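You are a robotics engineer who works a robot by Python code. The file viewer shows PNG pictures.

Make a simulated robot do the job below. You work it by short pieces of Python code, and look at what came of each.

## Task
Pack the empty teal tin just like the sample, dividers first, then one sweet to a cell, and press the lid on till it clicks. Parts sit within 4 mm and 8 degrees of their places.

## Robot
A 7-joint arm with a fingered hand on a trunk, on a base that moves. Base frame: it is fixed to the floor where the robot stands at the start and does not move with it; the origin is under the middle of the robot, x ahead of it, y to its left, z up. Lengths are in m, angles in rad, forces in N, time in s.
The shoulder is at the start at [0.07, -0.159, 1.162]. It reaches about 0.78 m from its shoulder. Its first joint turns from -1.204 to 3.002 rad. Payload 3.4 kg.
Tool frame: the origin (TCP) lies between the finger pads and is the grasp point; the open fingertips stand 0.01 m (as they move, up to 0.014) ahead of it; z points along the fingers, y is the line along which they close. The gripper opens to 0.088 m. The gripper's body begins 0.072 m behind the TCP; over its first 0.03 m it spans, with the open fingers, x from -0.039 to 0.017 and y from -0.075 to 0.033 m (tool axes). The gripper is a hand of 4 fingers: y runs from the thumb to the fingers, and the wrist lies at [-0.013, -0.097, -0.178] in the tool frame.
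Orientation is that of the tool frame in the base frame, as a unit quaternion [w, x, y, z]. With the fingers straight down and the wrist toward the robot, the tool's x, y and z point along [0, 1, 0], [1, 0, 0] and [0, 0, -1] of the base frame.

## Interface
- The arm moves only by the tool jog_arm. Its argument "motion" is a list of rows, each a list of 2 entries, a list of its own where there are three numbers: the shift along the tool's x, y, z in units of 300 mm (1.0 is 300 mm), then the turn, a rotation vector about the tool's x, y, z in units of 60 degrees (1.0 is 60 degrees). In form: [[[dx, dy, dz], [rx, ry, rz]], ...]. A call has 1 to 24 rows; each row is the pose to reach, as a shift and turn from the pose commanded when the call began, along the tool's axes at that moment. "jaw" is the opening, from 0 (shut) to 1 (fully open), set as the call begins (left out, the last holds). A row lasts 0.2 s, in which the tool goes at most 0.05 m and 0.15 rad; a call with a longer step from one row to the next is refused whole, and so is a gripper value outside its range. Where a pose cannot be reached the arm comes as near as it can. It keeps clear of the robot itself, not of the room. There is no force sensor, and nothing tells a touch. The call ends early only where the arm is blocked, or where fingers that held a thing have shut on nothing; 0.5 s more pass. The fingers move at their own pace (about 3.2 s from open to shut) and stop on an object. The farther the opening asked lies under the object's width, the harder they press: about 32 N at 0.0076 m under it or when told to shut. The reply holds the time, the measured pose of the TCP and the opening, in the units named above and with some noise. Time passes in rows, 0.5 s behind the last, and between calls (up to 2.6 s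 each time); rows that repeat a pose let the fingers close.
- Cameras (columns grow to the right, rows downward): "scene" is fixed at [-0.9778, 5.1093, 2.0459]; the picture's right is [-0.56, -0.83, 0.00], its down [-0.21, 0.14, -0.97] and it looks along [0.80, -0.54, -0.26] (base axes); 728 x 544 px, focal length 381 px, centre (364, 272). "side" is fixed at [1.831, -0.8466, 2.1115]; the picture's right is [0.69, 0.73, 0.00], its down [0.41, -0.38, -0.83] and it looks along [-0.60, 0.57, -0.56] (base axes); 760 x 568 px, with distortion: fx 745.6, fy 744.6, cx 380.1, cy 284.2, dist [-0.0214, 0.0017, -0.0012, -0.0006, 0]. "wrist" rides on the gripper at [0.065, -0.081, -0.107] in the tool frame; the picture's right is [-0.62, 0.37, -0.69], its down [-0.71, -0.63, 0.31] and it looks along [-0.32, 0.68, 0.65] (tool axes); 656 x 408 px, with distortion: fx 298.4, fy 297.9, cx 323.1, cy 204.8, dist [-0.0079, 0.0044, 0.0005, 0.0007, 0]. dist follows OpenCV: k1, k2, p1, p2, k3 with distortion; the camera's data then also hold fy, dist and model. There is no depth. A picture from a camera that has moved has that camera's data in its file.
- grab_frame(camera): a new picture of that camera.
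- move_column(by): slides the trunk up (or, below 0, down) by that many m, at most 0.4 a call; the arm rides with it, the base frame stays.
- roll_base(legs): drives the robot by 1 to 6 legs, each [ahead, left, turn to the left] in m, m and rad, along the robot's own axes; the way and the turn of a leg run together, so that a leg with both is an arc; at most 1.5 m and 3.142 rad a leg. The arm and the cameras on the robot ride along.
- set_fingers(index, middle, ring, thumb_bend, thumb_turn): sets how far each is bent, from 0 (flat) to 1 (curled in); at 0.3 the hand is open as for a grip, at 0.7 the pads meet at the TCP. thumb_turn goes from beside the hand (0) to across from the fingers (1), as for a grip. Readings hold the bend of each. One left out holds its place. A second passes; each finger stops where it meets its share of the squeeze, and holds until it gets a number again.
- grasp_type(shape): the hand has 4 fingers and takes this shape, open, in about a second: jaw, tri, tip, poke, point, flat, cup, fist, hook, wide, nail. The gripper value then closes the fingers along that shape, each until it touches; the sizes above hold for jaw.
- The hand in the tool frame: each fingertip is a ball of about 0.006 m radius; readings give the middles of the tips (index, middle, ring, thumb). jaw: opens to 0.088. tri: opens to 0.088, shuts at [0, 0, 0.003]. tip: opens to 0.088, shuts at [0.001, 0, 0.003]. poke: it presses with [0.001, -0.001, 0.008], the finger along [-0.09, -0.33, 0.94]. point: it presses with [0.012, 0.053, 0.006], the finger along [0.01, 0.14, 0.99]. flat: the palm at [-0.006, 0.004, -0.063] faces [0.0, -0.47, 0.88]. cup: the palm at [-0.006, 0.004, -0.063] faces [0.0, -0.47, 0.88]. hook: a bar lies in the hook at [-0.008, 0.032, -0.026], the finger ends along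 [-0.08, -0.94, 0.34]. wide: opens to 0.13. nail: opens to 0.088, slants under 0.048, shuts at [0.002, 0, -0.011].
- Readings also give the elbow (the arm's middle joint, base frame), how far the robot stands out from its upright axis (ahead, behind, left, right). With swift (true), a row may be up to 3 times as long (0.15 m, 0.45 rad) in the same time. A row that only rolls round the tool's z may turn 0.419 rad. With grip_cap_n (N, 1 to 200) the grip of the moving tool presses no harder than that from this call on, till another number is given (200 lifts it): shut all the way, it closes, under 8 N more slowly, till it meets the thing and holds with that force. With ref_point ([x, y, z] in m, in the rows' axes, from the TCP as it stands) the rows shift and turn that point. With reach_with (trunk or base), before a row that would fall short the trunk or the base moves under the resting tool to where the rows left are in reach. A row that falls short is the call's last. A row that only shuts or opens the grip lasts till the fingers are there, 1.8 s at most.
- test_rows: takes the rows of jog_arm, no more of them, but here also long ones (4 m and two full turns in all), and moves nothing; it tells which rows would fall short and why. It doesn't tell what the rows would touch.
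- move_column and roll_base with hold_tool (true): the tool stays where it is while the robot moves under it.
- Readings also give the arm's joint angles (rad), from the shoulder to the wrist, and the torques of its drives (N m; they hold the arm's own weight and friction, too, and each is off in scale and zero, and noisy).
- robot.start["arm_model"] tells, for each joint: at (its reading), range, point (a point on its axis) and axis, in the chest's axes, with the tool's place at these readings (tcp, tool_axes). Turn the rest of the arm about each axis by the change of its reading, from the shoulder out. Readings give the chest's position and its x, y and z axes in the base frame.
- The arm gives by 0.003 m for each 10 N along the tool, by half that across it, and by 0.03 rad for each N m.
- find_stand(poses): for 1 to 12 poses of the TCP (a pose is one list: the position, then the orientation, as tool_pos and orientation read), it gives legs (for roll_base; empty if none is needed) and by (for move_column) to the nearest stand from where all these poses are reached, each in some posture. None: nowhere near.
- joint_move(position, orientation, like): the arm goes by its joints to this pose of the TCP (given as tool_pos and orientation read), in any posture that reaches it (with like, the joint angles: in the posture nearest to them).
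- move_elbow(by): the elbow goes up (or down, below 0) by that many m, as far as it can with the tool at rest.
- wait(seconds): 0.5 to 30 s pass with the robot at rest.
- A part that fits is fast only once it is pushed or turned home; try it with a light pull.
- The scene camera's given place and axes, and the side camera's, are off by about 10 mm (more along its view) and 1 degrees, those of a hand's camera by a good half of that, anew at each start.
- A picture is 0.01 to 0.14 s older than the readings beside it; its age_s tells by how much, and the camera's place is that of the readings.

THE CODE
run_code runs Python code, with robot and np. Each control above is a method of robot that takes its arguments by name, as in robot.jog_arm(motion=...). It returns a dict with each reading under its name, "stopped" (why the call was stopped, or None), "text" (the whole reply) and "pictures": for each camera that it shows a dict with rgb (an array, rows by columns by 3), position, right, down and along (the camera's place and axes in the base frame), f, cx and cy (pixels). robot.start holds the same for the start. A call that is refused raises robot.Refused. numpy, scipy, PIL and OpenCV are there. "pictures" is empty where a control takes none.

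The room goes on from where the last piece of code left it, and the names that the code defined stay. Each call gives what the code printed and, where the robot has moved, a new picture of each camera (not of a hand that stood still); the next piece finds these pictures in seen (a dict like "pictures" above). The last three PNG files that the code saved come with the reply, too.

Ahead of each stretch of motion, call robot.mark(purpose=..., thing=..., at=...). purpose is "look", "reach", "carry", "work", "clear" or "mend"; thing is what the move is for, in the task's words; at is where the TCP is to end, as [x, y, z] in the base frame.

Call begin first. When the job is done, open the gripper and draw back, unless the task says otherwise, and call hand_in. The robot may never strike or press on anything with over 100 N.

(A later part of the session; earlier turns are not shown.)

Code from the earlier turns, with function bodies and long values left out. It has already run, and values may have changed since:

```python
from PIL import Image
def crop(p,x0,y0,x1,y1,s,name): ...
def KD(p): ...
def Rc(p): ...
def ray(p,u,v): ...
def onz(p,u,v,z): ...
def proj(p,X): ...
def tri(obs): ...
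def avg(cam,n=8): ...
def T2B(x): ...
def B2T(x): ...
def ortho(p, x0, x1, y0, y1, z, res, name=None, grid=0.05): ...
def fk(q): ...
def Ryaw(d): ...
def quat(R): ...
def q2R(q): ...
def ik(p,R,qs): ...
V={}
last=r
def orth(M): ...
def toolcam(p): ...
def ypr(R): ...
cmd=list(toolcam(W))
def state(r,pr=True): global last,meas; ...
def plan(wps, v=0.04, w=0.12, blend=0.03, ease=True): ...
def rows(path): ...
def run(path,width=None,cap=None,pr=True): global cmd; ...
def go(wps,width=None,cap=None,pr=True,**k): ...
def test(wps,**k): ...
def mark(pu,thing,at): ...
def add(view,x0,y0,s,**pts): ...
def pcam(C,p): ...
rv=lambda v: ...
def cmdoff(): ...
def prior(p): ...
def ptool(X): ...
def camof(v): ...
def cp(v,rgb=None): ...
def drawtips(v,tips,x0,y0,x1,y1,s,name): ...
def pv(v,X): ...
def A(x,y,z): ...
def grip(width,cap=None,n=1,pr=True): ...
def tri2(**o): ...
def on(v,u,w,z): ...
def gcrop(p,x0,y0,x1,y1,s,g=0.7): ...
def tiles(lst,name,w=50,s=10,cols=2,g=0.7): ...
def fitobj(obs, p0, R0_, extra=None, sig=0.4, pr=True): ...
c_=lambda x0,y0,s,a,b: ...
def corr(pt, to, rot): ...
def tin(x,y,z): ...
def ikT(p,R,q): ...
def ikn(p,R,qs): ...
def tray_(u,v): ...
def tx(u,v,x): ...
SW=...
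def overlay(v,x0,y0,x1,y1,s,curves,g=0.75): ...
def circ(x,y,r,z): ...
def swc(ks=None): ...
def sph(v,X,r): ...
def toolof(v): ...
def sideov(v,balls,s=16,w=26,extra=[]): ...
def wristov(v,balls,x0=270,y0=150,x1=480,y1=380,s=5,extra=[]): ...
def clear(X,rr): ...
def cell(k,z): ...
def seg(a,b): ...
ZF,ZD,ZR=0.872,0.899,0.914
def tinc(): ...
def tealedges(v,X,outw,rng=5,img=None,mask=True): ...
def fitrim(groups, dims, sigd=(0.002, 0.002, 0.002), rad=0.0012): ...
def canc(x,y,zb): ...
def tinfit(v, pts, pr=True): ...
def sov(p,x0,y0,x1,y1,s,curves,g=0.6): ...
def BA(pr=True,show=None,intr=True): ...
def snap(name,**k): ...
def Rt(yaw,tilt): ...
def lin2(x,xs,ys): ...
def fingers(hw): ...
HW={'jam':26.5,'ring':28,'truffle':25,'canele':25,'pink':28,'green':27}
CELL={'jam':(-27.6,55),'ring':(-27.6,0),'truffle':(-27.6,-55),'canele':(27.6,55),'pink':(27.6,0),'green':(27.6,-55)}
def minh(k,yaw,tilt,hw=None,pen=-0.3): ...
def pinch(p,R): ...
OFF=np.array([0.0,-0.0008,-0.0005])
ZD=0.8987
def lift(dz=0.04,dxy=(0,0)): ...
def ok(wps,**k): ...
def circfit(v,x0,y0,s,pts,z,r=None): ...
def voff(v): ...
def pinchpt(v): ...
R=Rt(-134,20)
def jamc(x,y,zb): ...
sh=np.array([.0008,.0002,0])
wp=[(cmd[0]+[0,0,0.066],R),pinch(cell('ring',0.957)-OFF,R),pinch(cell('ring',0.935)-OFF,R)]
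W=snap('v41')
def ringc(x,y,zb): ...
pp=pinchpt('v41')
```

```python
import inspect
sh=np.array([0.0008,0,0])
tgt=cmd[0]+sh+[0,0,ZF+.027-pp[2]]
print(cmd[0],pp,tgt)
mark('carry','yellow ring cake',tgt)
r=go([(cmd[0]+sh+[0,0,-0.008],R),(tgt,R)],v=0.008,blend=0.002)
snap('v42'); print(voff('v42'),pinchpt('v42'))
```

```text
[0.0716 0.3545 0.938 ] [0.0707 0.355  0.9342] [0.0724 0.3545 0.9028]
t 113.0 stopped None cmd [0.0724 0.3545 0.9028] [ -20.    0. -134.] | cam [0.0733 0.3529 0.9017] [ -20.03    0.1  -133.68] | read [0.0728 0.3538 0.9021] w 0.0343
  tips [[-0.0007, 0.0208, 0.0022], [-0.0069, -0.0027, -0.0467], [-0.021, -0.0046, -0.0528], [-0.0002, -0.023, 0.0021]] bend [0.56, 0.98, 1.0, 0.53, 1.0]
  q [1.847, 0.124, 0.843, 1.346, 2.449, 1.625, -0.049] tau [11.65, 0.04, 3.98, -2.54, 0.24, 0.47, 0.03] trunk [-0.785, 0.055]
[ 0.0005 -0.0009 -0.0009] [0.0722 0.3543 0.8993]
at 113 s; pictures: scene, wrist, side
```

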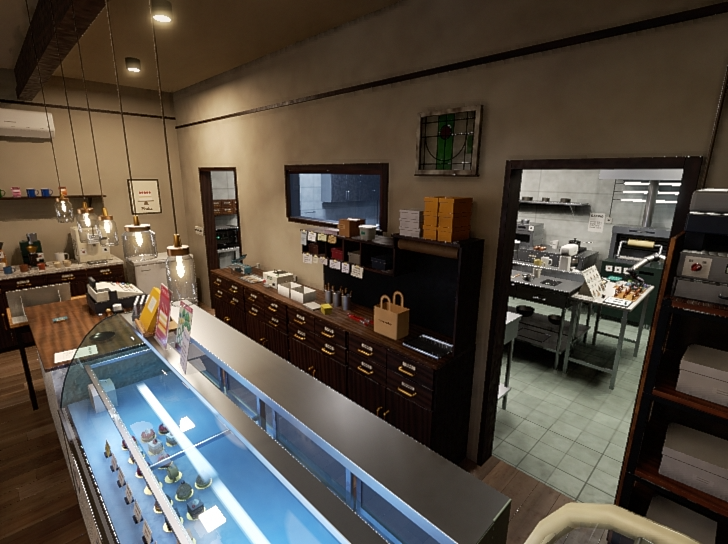

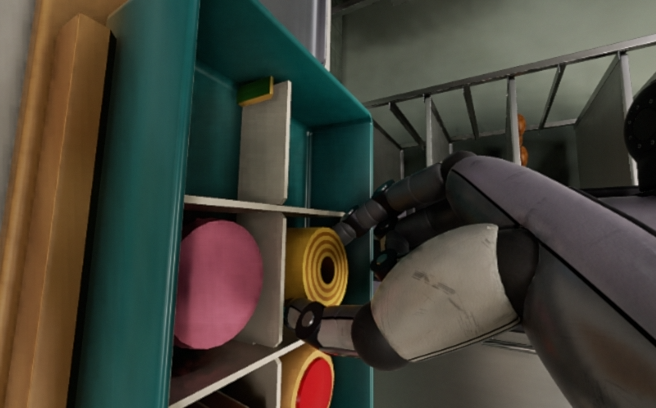

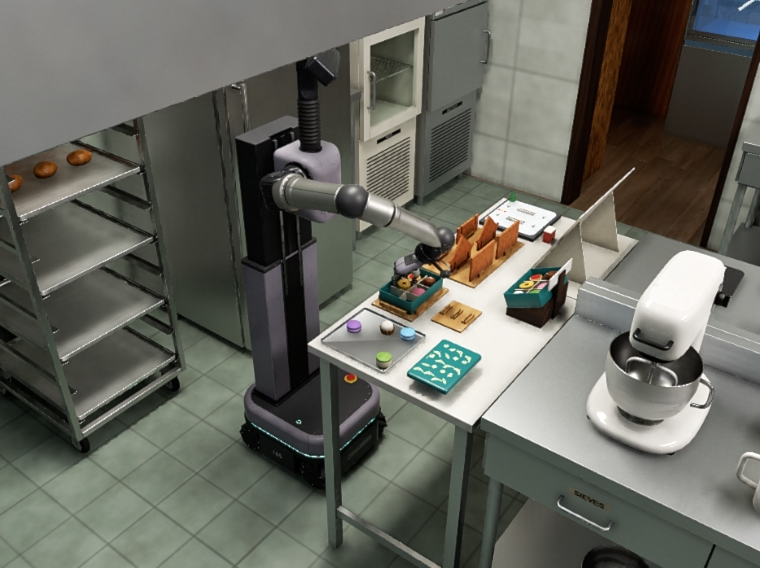

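```python
c=cell('ring',ZF); print(c)
im=overlay('v42',220,170,420,370,4,tinc()+ringc(c[0],c[1],ZF))
Image.fromarray(im).save('a.png')
```

```text
[0.0709 0.3544 0.872 ]
at 113 s; pictures: a.png
```

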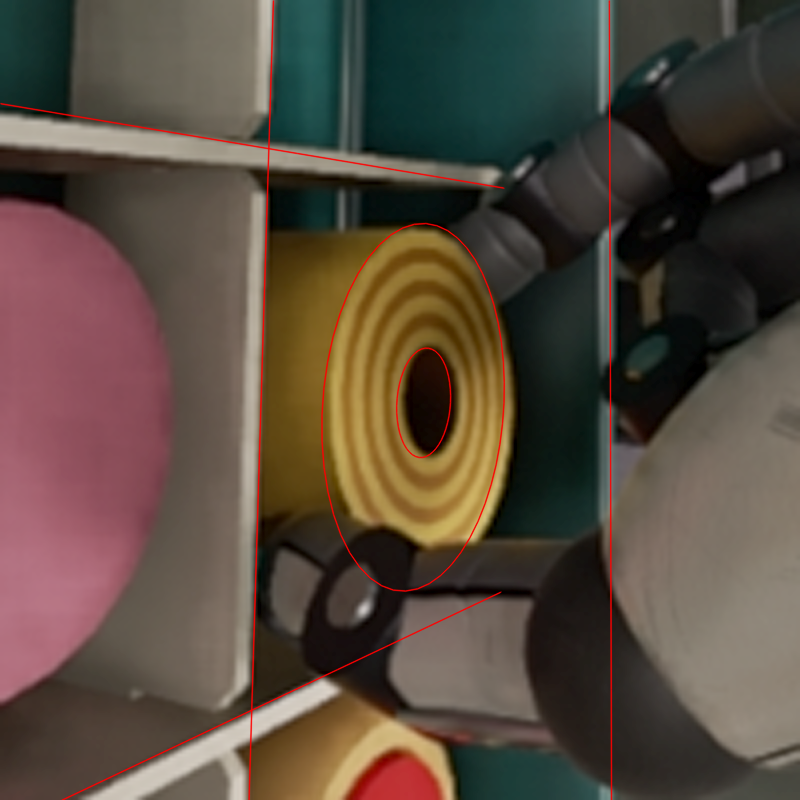

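```python
mark('clear','yellow ring cake',cmd[0]+[0,0,0.04])
grip(0.042)
snap('v43')
im=overlay('v43',220,170,420,370,4,tinc()+ringc(c[0],c[1],ZF))
Image.fromarray(im).save('a.png')
print(SW,HW,CELL)
Rn=Rt(-45,20)
print(ok([(cmd[0]+[0,0,0.04],R),pinch((0.1442,0.1752,0.935),Rn),pinch((0.1442,0.1752,0.89),Rn),pinch(cell('truffle',0.94),Rn),pinch(cell('truffle',0.897),Rn)]))
```

```text
t 114.5 stopped None cmd [0.0724 0.3545 0.9028] [ -20.    0. -134.] | cam [0.0734 0.3532 0.9019] [ -20.03    0.11 -133.68] | read [0.073  0.3541 0.9023] w 0.042
  tips [[-0.0006, 0.027, 0.0034], [-0.0073, -0.0029, -0.0401], [-0.0207, -0.0063, -0.0474], [-0.0001, -0.0268, 0.0018]] bend [0.51, 0.94, 0.95, 0.5, 1.0]
  q [1.847, 0.124, 0.843, 1.346, 2.449, 1.625, -0.049] tau [11.92, 0.66, 3.9, -2.26, 0.19, 0.41, 0.03] trunk [-0.785, 0.055]
{'pink': [0.1561, 0.0857, [(0.021, 0.8715), (0.021, 0.8845)]], 'blue': [0.2054, 0.1869, [(0.021, 0.8645), (0.021, 0.8835)]], 'purple': [0.0666, 0.1246, [(0.021, 0.8645), (0.021, 0.8835)]], 'ring': [0.072, 0.06, [(0.021, 0.866), (0.021, 0.8925), (0.006, 0.8925)]], 'green': [0.2222, 0.0562, [(0.02, 0.866), (0.02, 0.8903)]], 'jam': [0.0788, 0.1826, [(0.0205, 0.874), (0.018, 0.887), (0.013, 0.8888)]], 'truffle': [np.float64(0.14418537202193588), np.float64(0.17524425350889672), [(0.0175, 0.863), (0.021, 0.879)]]} {'jam': 26.5, 'ring': 28, 'truffle': 25, 'canele': 25, 'pink': 28, 'green': 27} {'jam': (-27.6, 55), 'ring': (-27.6, 0), 'truffle': (-27.6, -55), 'canele': (27.6, 55), 'pink': (27.6, 0), 'green': (27.6, -55)}
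None
at 114 s; pictures: scene, wrist, side, a.png
```

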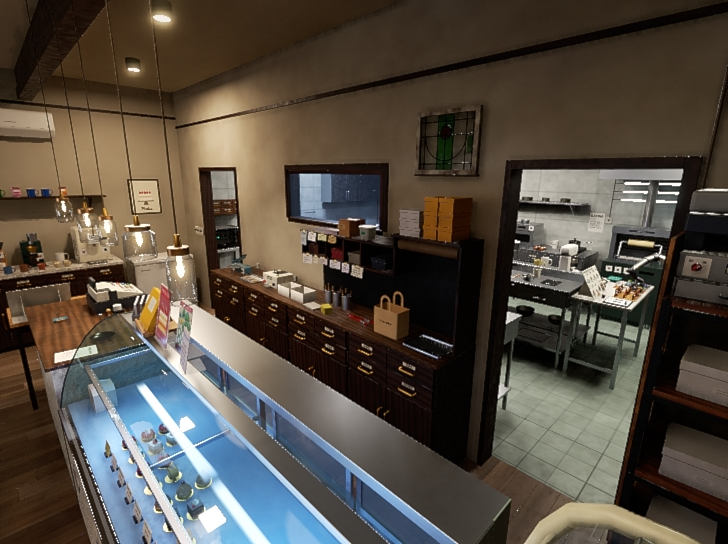

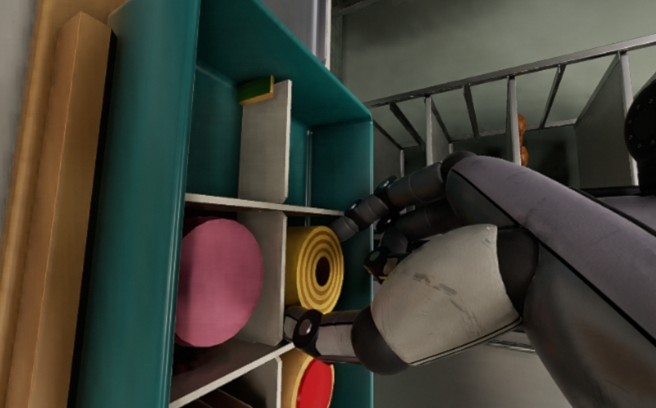

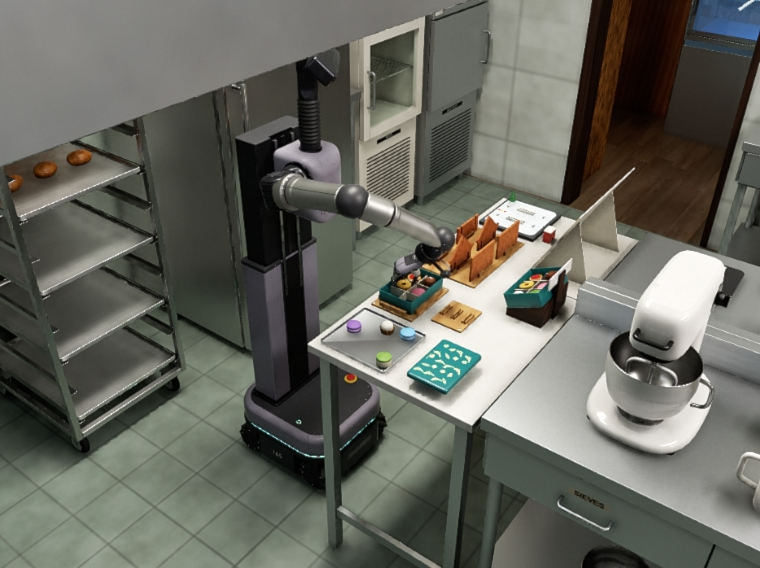

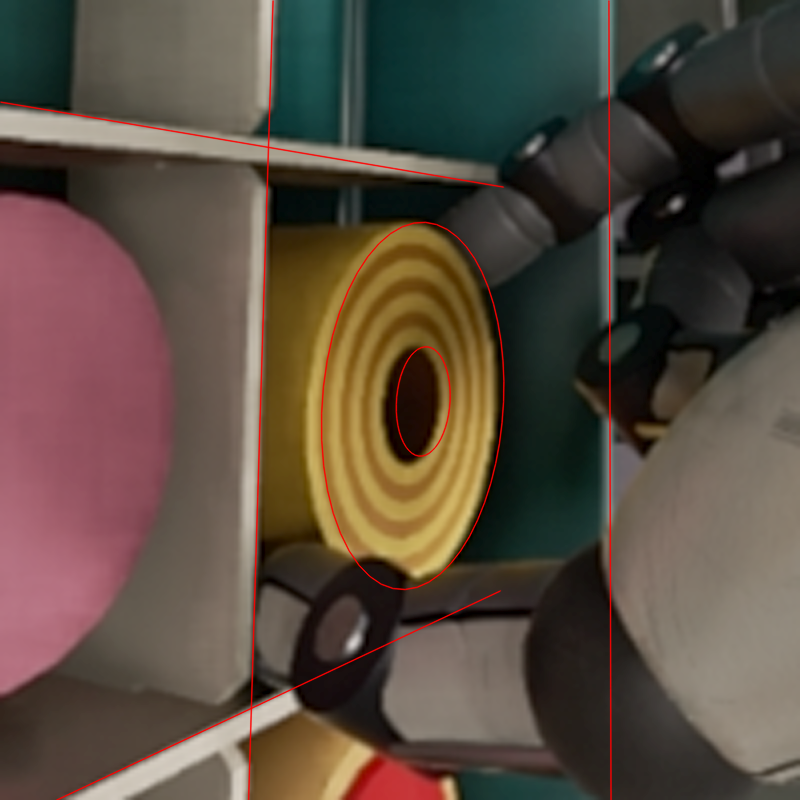

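```python
lift(0.04,(0.002,-0.006))
R=Rt(-45,20)
tr=np.array([0.1442,0.1752])
mark('reach','white truffle',[tr[0],tr[1],0.89])
wps=[pinch(A(0.135,0.195,0.945),R),pinch(A(tr[0],tr[1],0.918),R)]
ok(wps); print(len(plan(wps)))
go(wps,width=0.054)
snap('v44'); print(voff('v44'),pinchpt('v44'))
```

```text
15
t 119.2 stopped None cmd [0.1449 0.1767 0.921 ] [-20.   0. -45.] | cam [0.1451 0.1762 0.9199] [-20.01   0.13 -45.18] | read [0.1447 0.1752 0.9183] w 0.0514
  tips [[-0.0002, 0.0326, 0.003], [-0.0073, -0.0029, -0.0401], [-0.0207, -0.0063, -0.0474], [-0.0004, -0.0325, 0.0019]] bend [0.45, 0.93, 0.95, 0.48, 1.0]
  q [2.124, 0.44, 0.623, 1.859, 1.424, 1.367, -1.183] tau [10.35, -0.53, 3.49, -2.38, -0.35, 0.26, 0.07] trunk [-0.785, 0.055]
[ 0.0001 -0.0008 -0.0014] [0.1443 0.1752 0.9171]
at 119 s; pictures: scene, wrist, side
```

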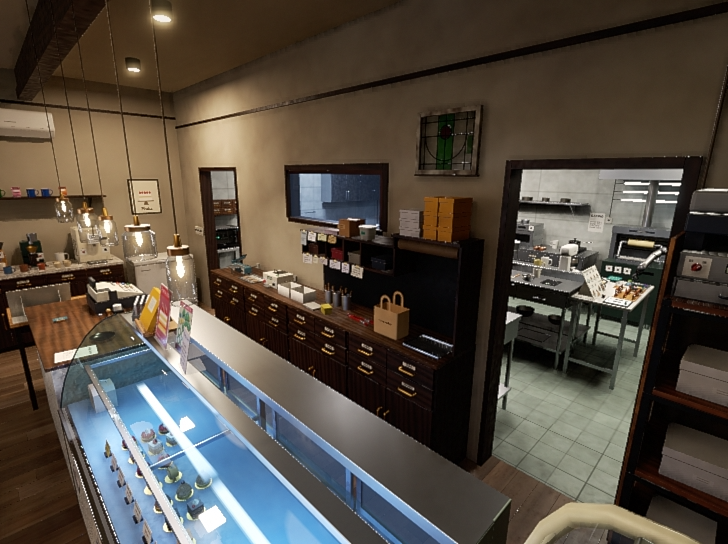

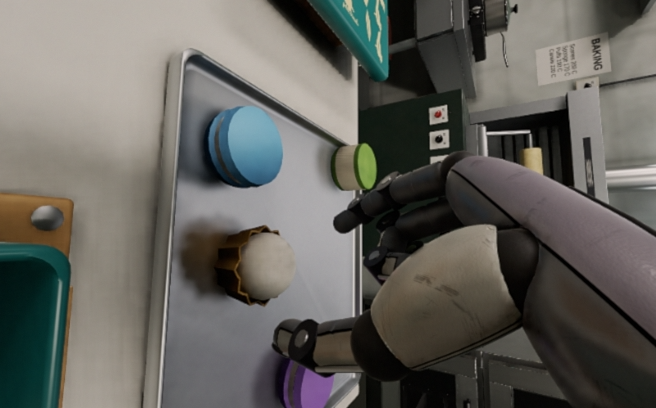

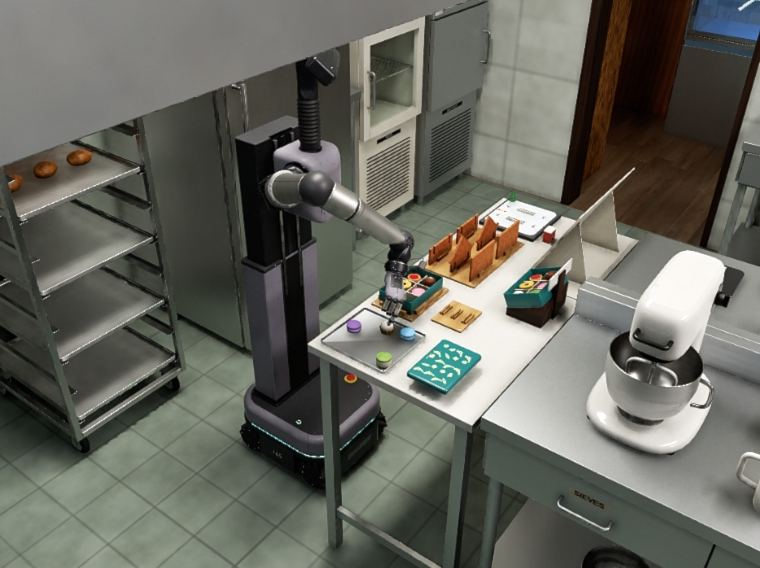

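```python
def truc(v,x,y,zb): return [circ(x,y,.0175,zb),circ(x,y,.0205,zb+.018),sph(v,np.array([x,y,zb+.0195]),.017)]
im=overlay('v44',170,80,400,330,4,truc('v44',tr[0],tr[1],.863)+swc(['blue','green']))
Image.fromarray(im).save('a.png')
for hw in (22,23,24,25,26): print(hw,[minh('truffle',-45,t,hw) for t in (10,15,20,25,30)])
```

```text
22 [22.0, 22.5, 23.5, 24.0, 25.0]
23 [22.0, 23.0, 23.5, 24.5, 25.5]
24 [23.0, 24.0, 24.5, 25.5, 26.0]
25 [29.0, 24.5, 25.5, 26.0, 26.5]
26 [31.0, 26.0, 26.5, 27.0, 27.5]
at 119 s; pictures: a.png
```

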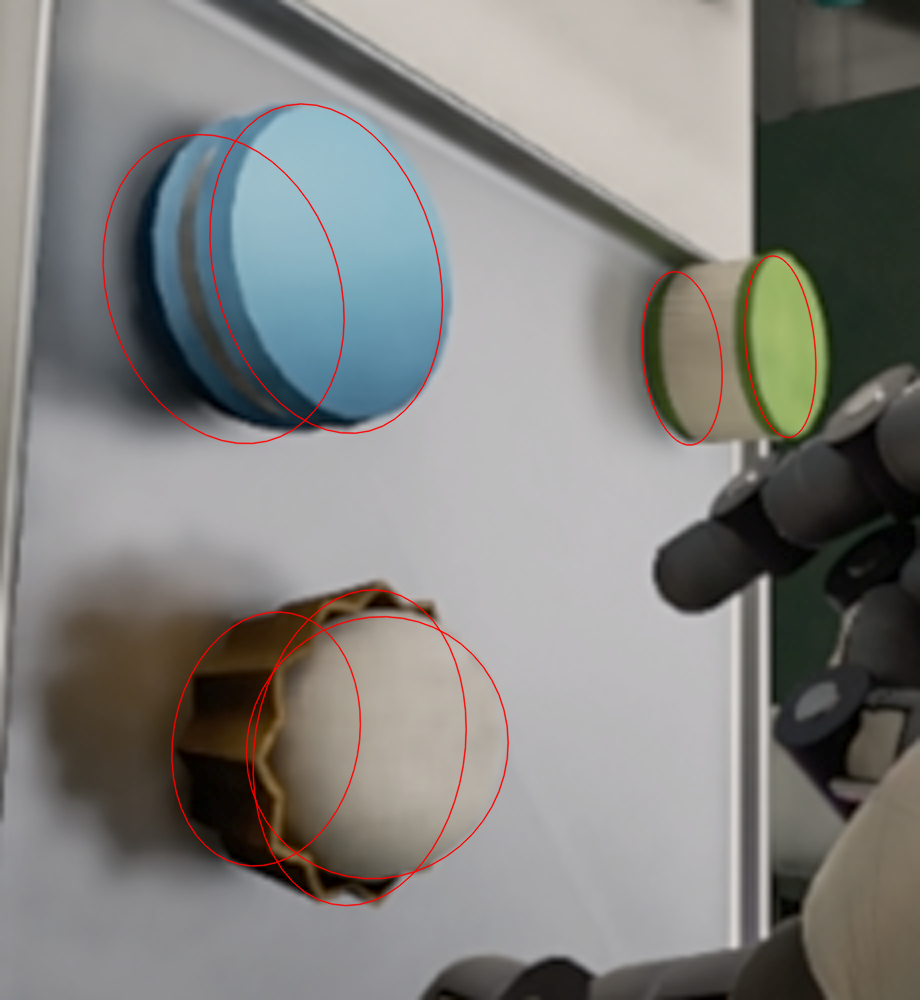

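```python
tr=np.array([0.1445,0.1752])
go([pinch(np.r_[tr,0.8868]-voff('v44'),R)],v=0.012)
grip(0,cap=4)
snap('v45'); print(voff('v45'),pinchpt('v45'))
im=overlay('v45',220,170,420,370,4,truc('v45',tr[0],tr[1],.863))
Image.fromarray(im).save('a.png')
```

```text
t 120.4 stopped None cmd [0.145  0.1766 0.8908] [-20.   0. -45.] | cam [0.144  0.176  0.8917] [-20.02   0.07 -45.3 ] | read [0.1438 0.1757 0.8908] w 0.0514
  tips [[-0.0002, 0.0326, 0.003], [-0.0073, -0.0029, -0.0401], [-0.0207, -0.0063, -0.0474], [-0.0004, -0.0325, 0.0019]] bend [0.45, 0.93, 0.95, 0.48, 1.0]
  q [2.054, 0.415, 0.604, 1.833, 1.384, 1.332, -1.133] tau [10.57, -1.22, 3.42, -2.23, -0.35, 0.27, 0.06] trunk [-0.785, 0.055]
t 122.5 stopped None cmd [0.145  0.1766 0.8908] [-20.   0. -45.] | cam [0.1438 0.1762 0.8922] [-19.99   0.05 -45.27] | read [0.1435 0.1758 0.8913] w 0.0243
  tips [[-0.0002, 0.0179, 0.0025], [-0.007, -0.0031, -0.0443], [-0.0204, -0.0064, -0.0503], [0.0004, -0.0191, 0.0021]] bend [0.59, 0.97, 0.98, 0.59, 1.0]
  q [2.056, 0.415, 0.604, 1.834, 1.384, 1.332, -1.134] tau [10.57, -0.77, 3.47, -1.68, -0.13, 0.17, 0.05] trunk [-0.785, 0.055]
[-0.0006 -0.0006  0.    ] [0.1438 0.1754 0.8883]
at 122 s; pictures: scene, wrist, side, a.png
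```

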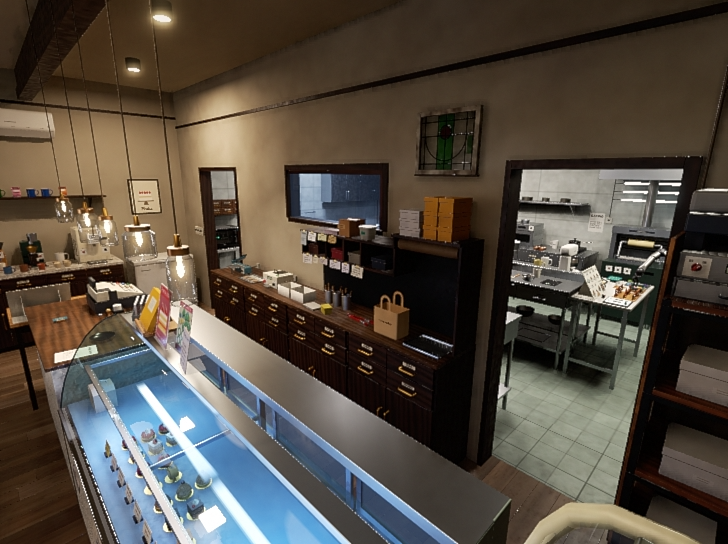

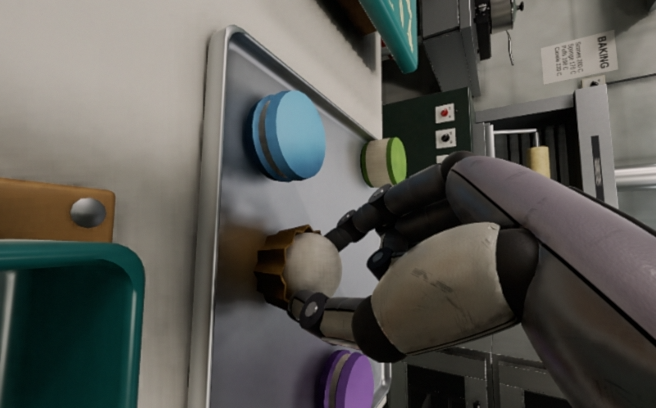

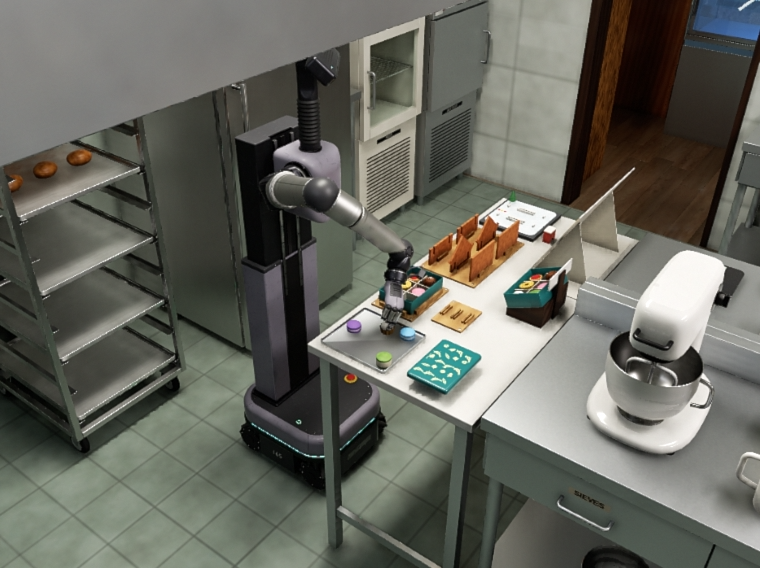

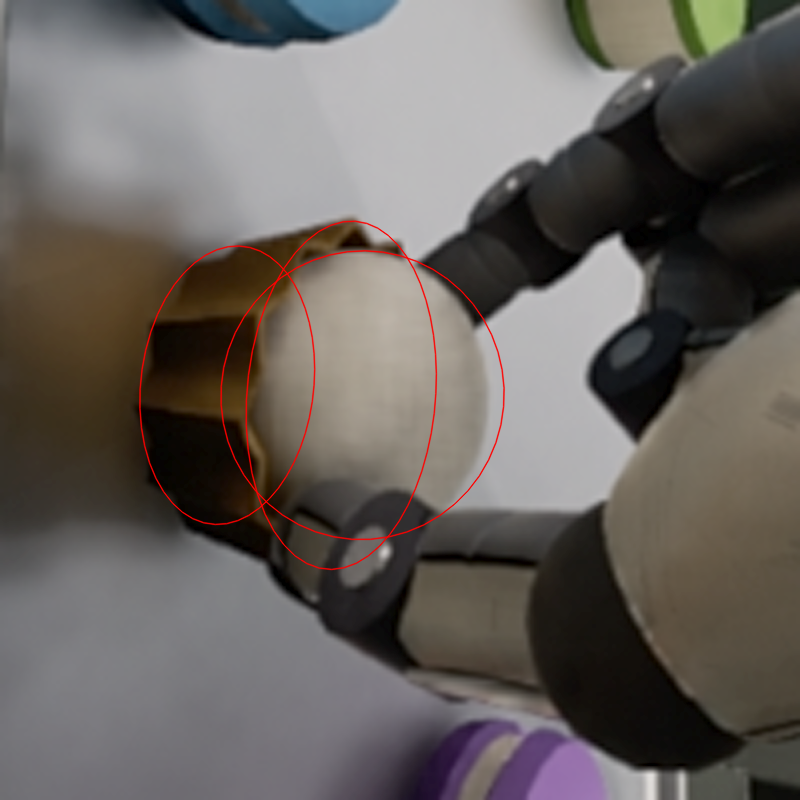

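```python
mark('carry','white truffle',cell('truffle',0.9))
go([(cmd[0]+[0,0,0.006],R)],v=0.006,cap=3)
snap('v46'); print(voff('v46'),pinchpt('v46'))
pp=pinchpt('v46')
im=overlay('v46',220,170,420,370,4,truc('v46',tr[0],tr[1],.863+pp[2]-0.8883))
Image.fromarray(im).save('a.png')
print({k:v for k,v in robot.grab_frame(camera='wrist').items() if k!='pictures'})
```

```text
t 123.3 stopped None cmd [0.145  0.1766 0.8968] [-20.   0. -45.] | cam [0.1439 0.1761 0.8965] [-20.02   0.13 -45.19] | read [0.1436 0.1755 0.8962] w 0.0225
  tips [[-0.0004, 0.0149, 0.0028], [-0.0061, -0.003, -0.0454], [-0.0202, -0.0051, -0.0516], [0.0001, -0.0165, 0.0021]] bend [0.62, 0.98, 0.99, 0.59, 1.0]
  q [2.07, 0.421, 0.606, 1.841, 1.391, 1.337, -1.141] tau [11.38, -0.14, 3.55, -1.82, -0.18, 0.42, 0.01] trunk [-0.785, 0.055]
[-0.0005 -0.0007 -0.0007] [0.1438 0.1753 0.8936]
{'stopped': None, 'text': 'taken', 'taken': ''}
at 123 s; pictures: scene, wrist, side, a.png
```

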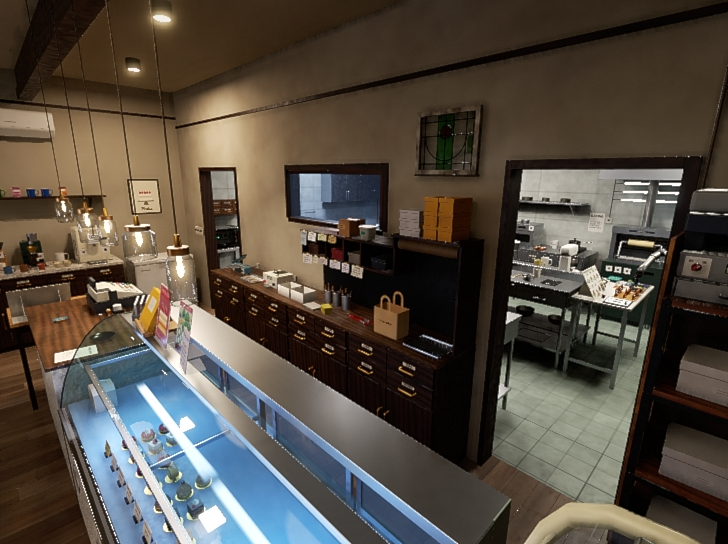

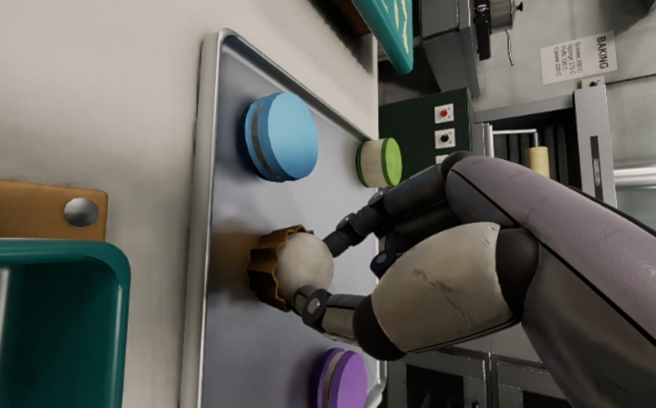

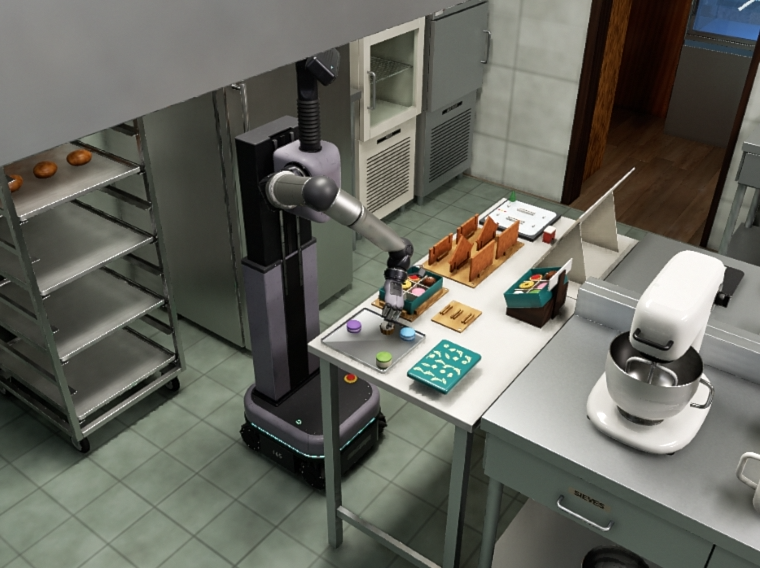

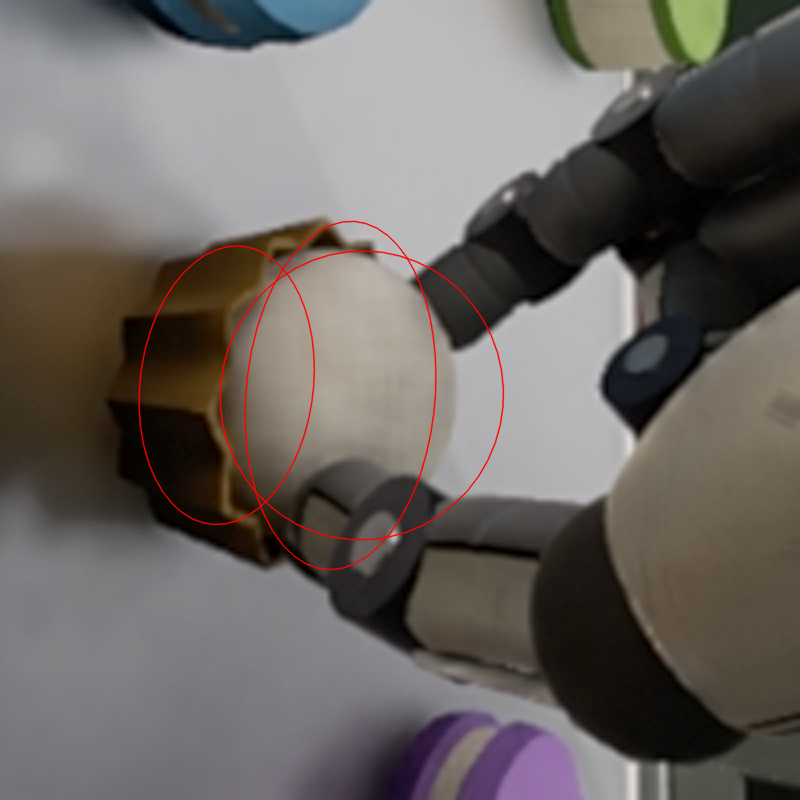

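```python
mark('mend','white truffle',[tr[0],tr[1],0.88])
grip(0.052,pr=False)
go([pinch(np.r_[tr,0.8772]-np.array([-0.0005,-0.0007,-0.0003]),R)],v=0.010)
snap('v47')
im=overlay('v47',220,170,420,370,4,truc('v47',tr[0],tr[1],.863))
Image.fromarray(im).save('a.png'); print(voff('v47'),pinchpt('v47'))
```

```text
t 126.0 stopped None cmd [0.1457 0.1766 0.88  ] [-20.   0. -45.] | cam [0.1442 0.1751 0.8799] [-20.01   0.08 -45.31] | read [0.1444 0.1755 0.8793] w 0.0528
  tips [[-0.0002, 0.0313, 0.0029], [-0.007, -0.0033, -0.0392], [-0.0211, -0.0063, -0.0476], [0.0002, -0.0335, 0.0037]] bend [0.47, 0.93, 0.95, 0.44, 1.0]
  q [2.028, 0.408, 0.595, 1.817, 1.368, 1.316, -1.121] tau [10.77, -1.17, 3.49, -2.01, -0.32, 0.3, 0.08] trunk [-0.785, 0.055]
[-0.0006 -0.0009 -0.0007] [0.1444 0.175  0.8768]
at 126 s; pictures: scene, wrist, side, a.png
```

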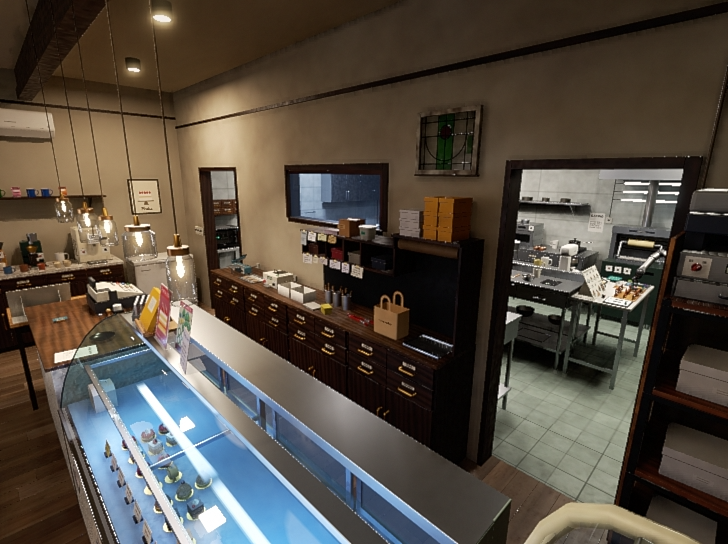

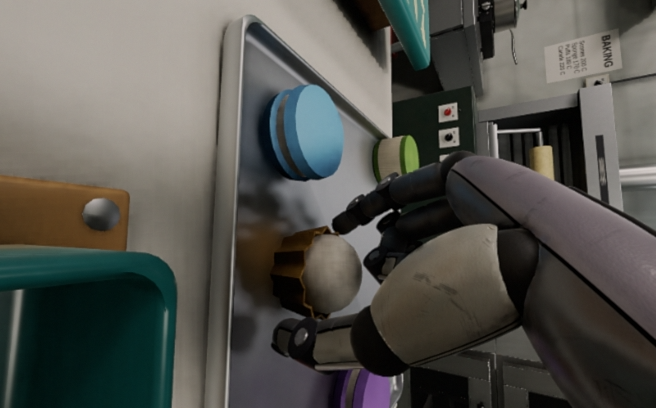

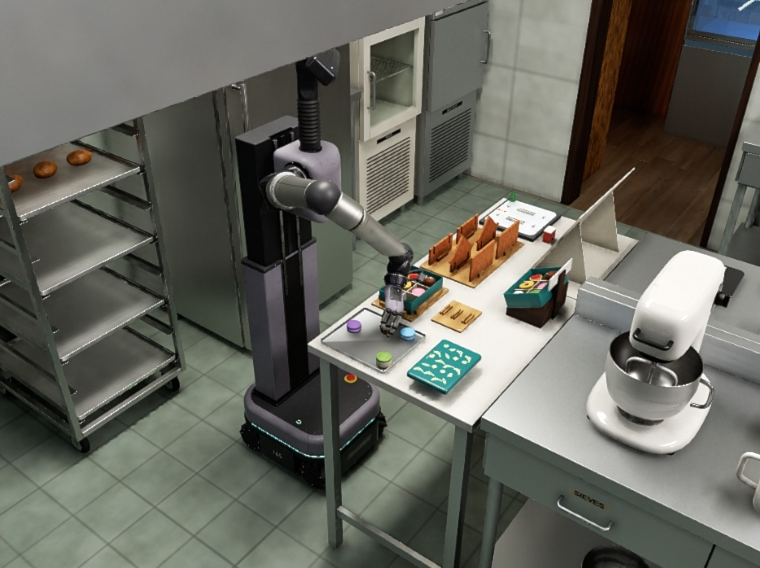

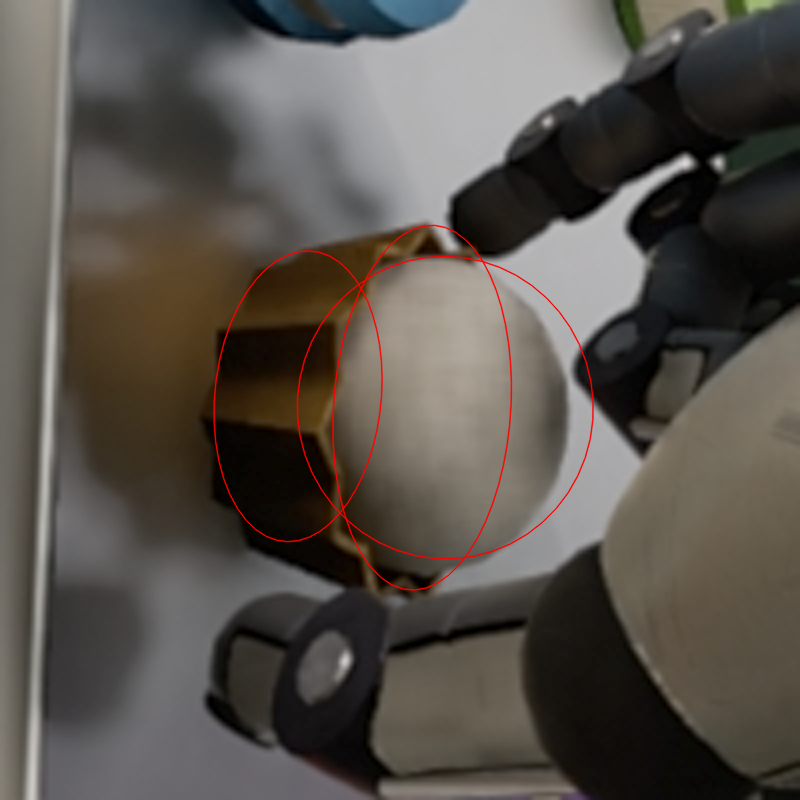

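```python
def truc(v,x,y,zb): return [circ(x,y,.018,zb),circ(x,y,.021,zb+.0172),sph(v,np.array([x,y,zb+.0168]),.017)]
grip(0,cap=4)
snap('v48'); print(voff('v48'),pinchpt('v48'))
im=overlay('v48',220,170,420,370,4,truc('v48',tr[0],tr[1],.863))
Image.fromarray(im).save('a.png')
```

```text
t 127.6 stopped None cmd [0.1457 0.1766 0.88  ] [-20.   0. -45.] | cam [0.1442 0.1751 0.8799] [-20.     0.04 -45.28] | read [0.1444 0.1754 0.8793] w 0.0337
  tips [[-0.0007, 0.0193, 0.0028], [-0.0073, -0.0028, -0.0447], [-0.0206, -0.0055, -0.05], [0.0001, -0.027, 0.0026]] bend [0.58, 0.97, 0.98, 0.53, 1.0]
  q [2.028, 0.408, 0.593, 1.817, 1.368, 1.316, -1.121] tau [11.18, -0.63, 3.5, -1.92, -0.26, 0.37, 0.05] trunk [-0.785, 0.055]
[-0.0006 -0.001  -0.0007] [0.1444 0.1749 0.8768]
at 128 s; pictures: scene, wrist, side, a.png
```

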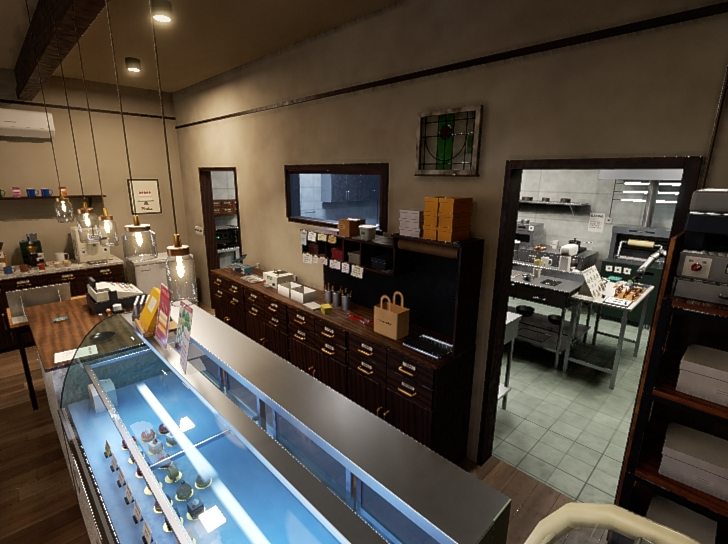

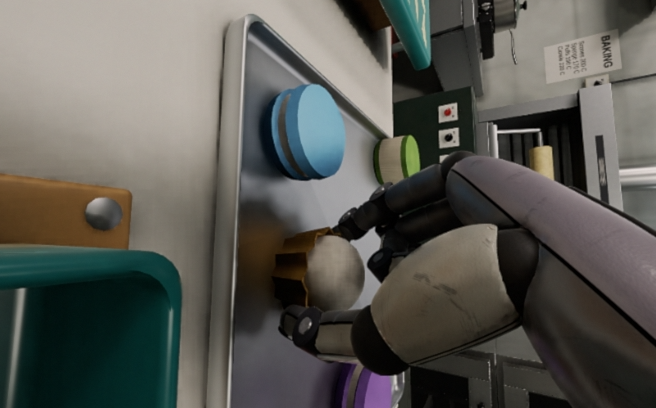

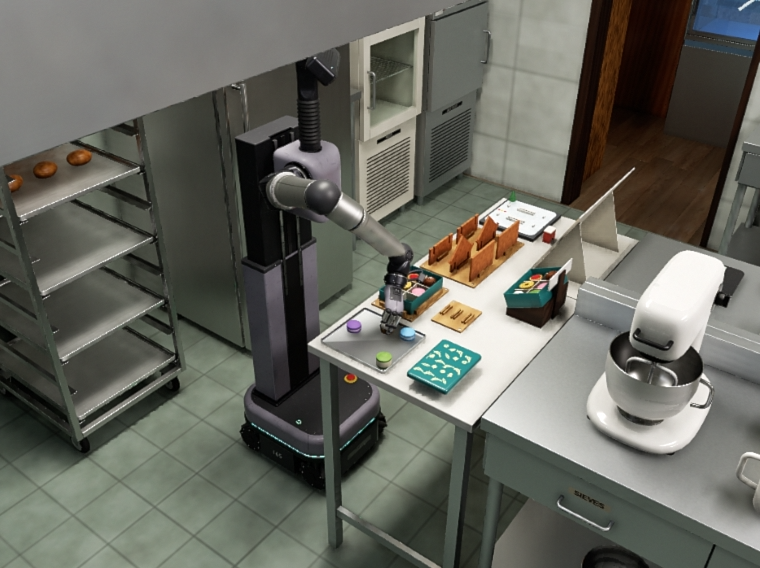

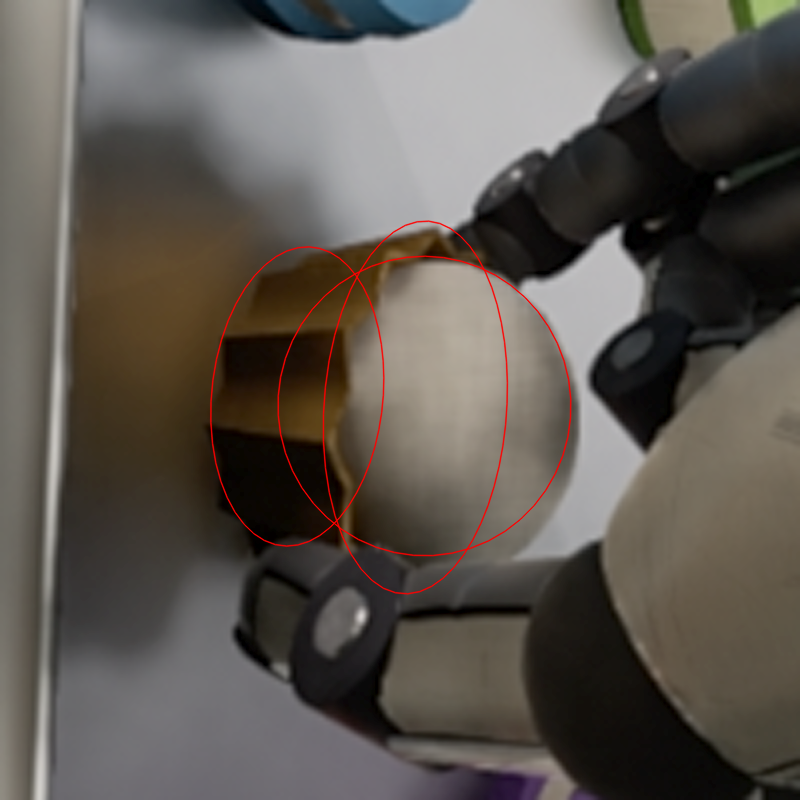

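```python
c=cell('truffle',ZF)+[0.0007,0,0]; print(c)
mark('carry','white truffle',[c[0],c[1],0.90])
offy=R@np.array([0,-0.003,0])
p1=pinch(A(c[0],c[1],0.945)-offy,R); p2=pinch(A(c[0],c[1],0.922)-offy,R)
wps=[(cmd[0]+[0,0,0.066],R),p1,p2]
ok(wps,v=0.02,blend=0.015)
go(wps,v=0.02,blend=0.015)
snap('v49'); pp=pinchpt('v49'); print(voff('v49'),pp)
q=pp+offy
im=overlay('v49',170,120,420,400,3.5,tinc()+truc('v49',q[0],q[1],q[2]-0.0138))
Image.fromarray(im).save('a.png')
```

```text
[0.0725 0.2994 0.872 ]
t 130.7 stopped None cmd [0.0752 0.2987 0.925 ] [-20.   0. -45.] | cam [0.0766 0.2974 0.9267] [-20.    -0.04 -45.28] | read [0.0758 0.2965 0.9259] w 0.0333
  tips [[-0.0007, 0.0193, 0.0028], [-0.0076, -0.0022, -0.0461], [-0.0206, -0.0054, -0.0521], [0.0001, -0.027, 0.0026]] bend [0.58, 0.98, 1.0, 0.53, 1.0]
  q [2.105, 0.155, 0.819, 1.948, 1.637, 1.492, -0.894] tau [9.73, 0.48, 3.41, -2.07, -0.25, 0.35, 0.08] trunk [-0.785, 0.055]
[ 0.0006 -0.0012  0.0002] [0.0752 0.2969 0.9227]
at 131 s; pictures: scene, wrist, side, a.png
```

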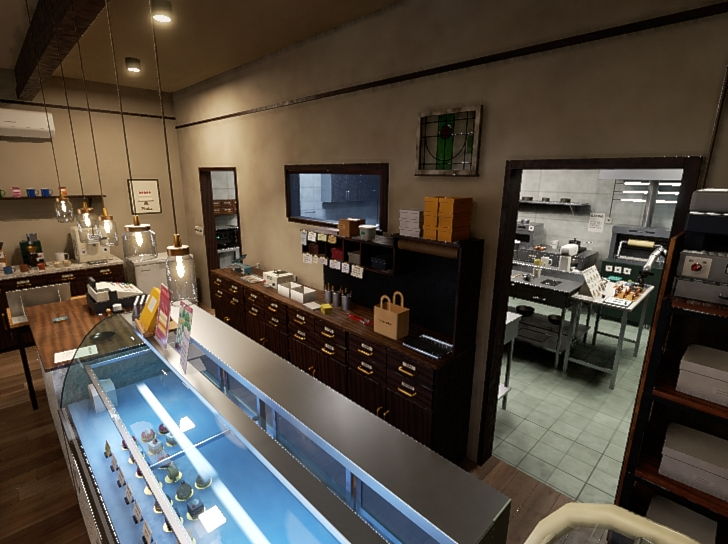

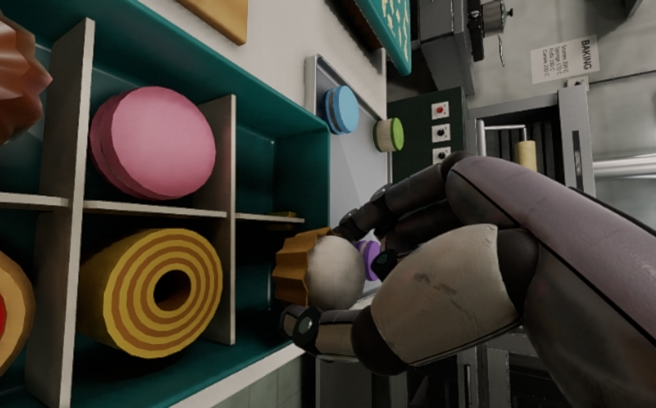

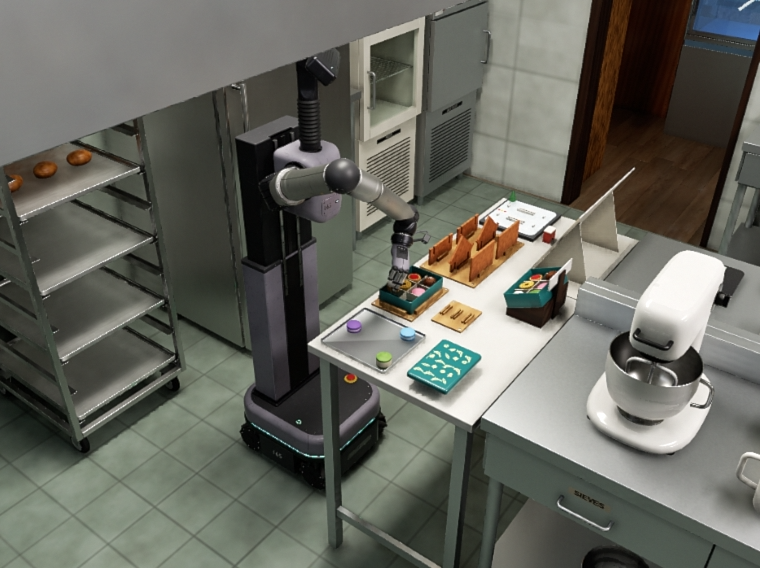

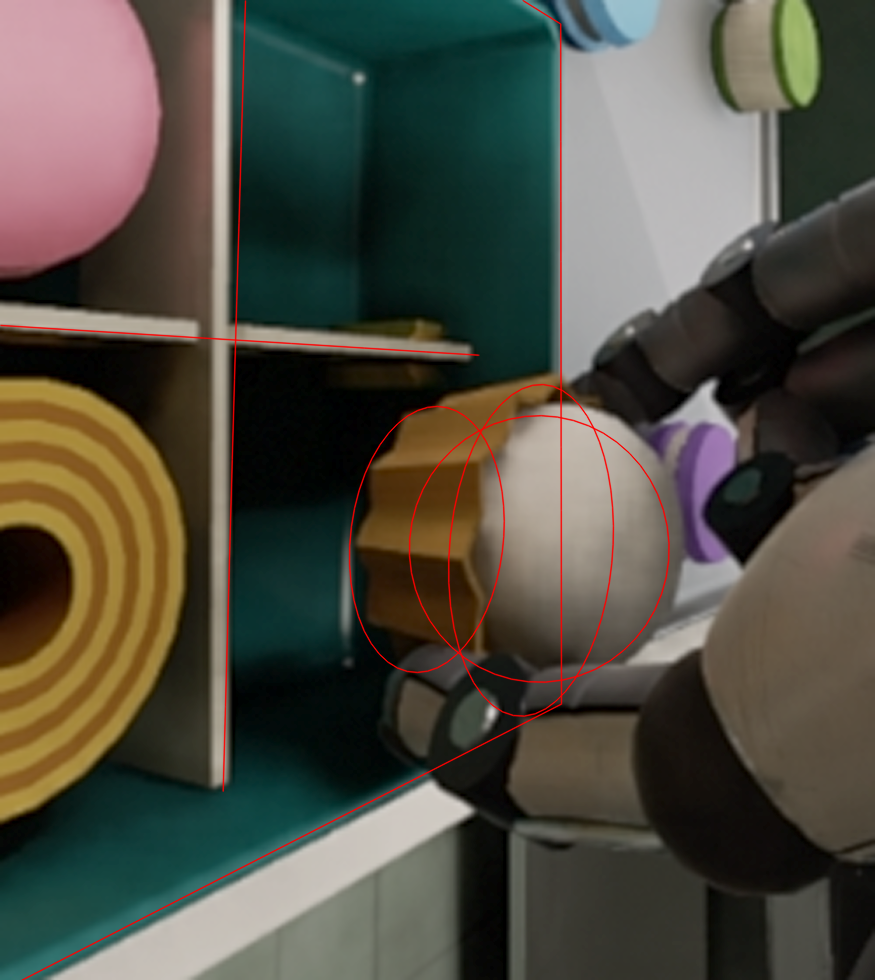

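```python
from scipy.optimize import least_squares
im=gcrop(V['v49'],260,210,380,330,8,0.7); Image.fromarray(im).save('a.png')
f=lambda x: pv('v49',np.array([pp+R@[0,x[0],0]+[0,0,x[1]]]))[0]-[328.3,273.5]
print(least_squares(f,[0,0],x_scale=1e-3).x)
ortho(cp('v49'),0.03,0.17,0.255,0.42,ZD,0.0002,'b.png',0.01)
ortho(cp('v49'),0.03,0.17,0.255,0.42,ZR,0.0002,'c.png',0.01)
```

```text
[-0.0015  0.0046]
at 131 s; pictures: a.png, b.png, c.png
```

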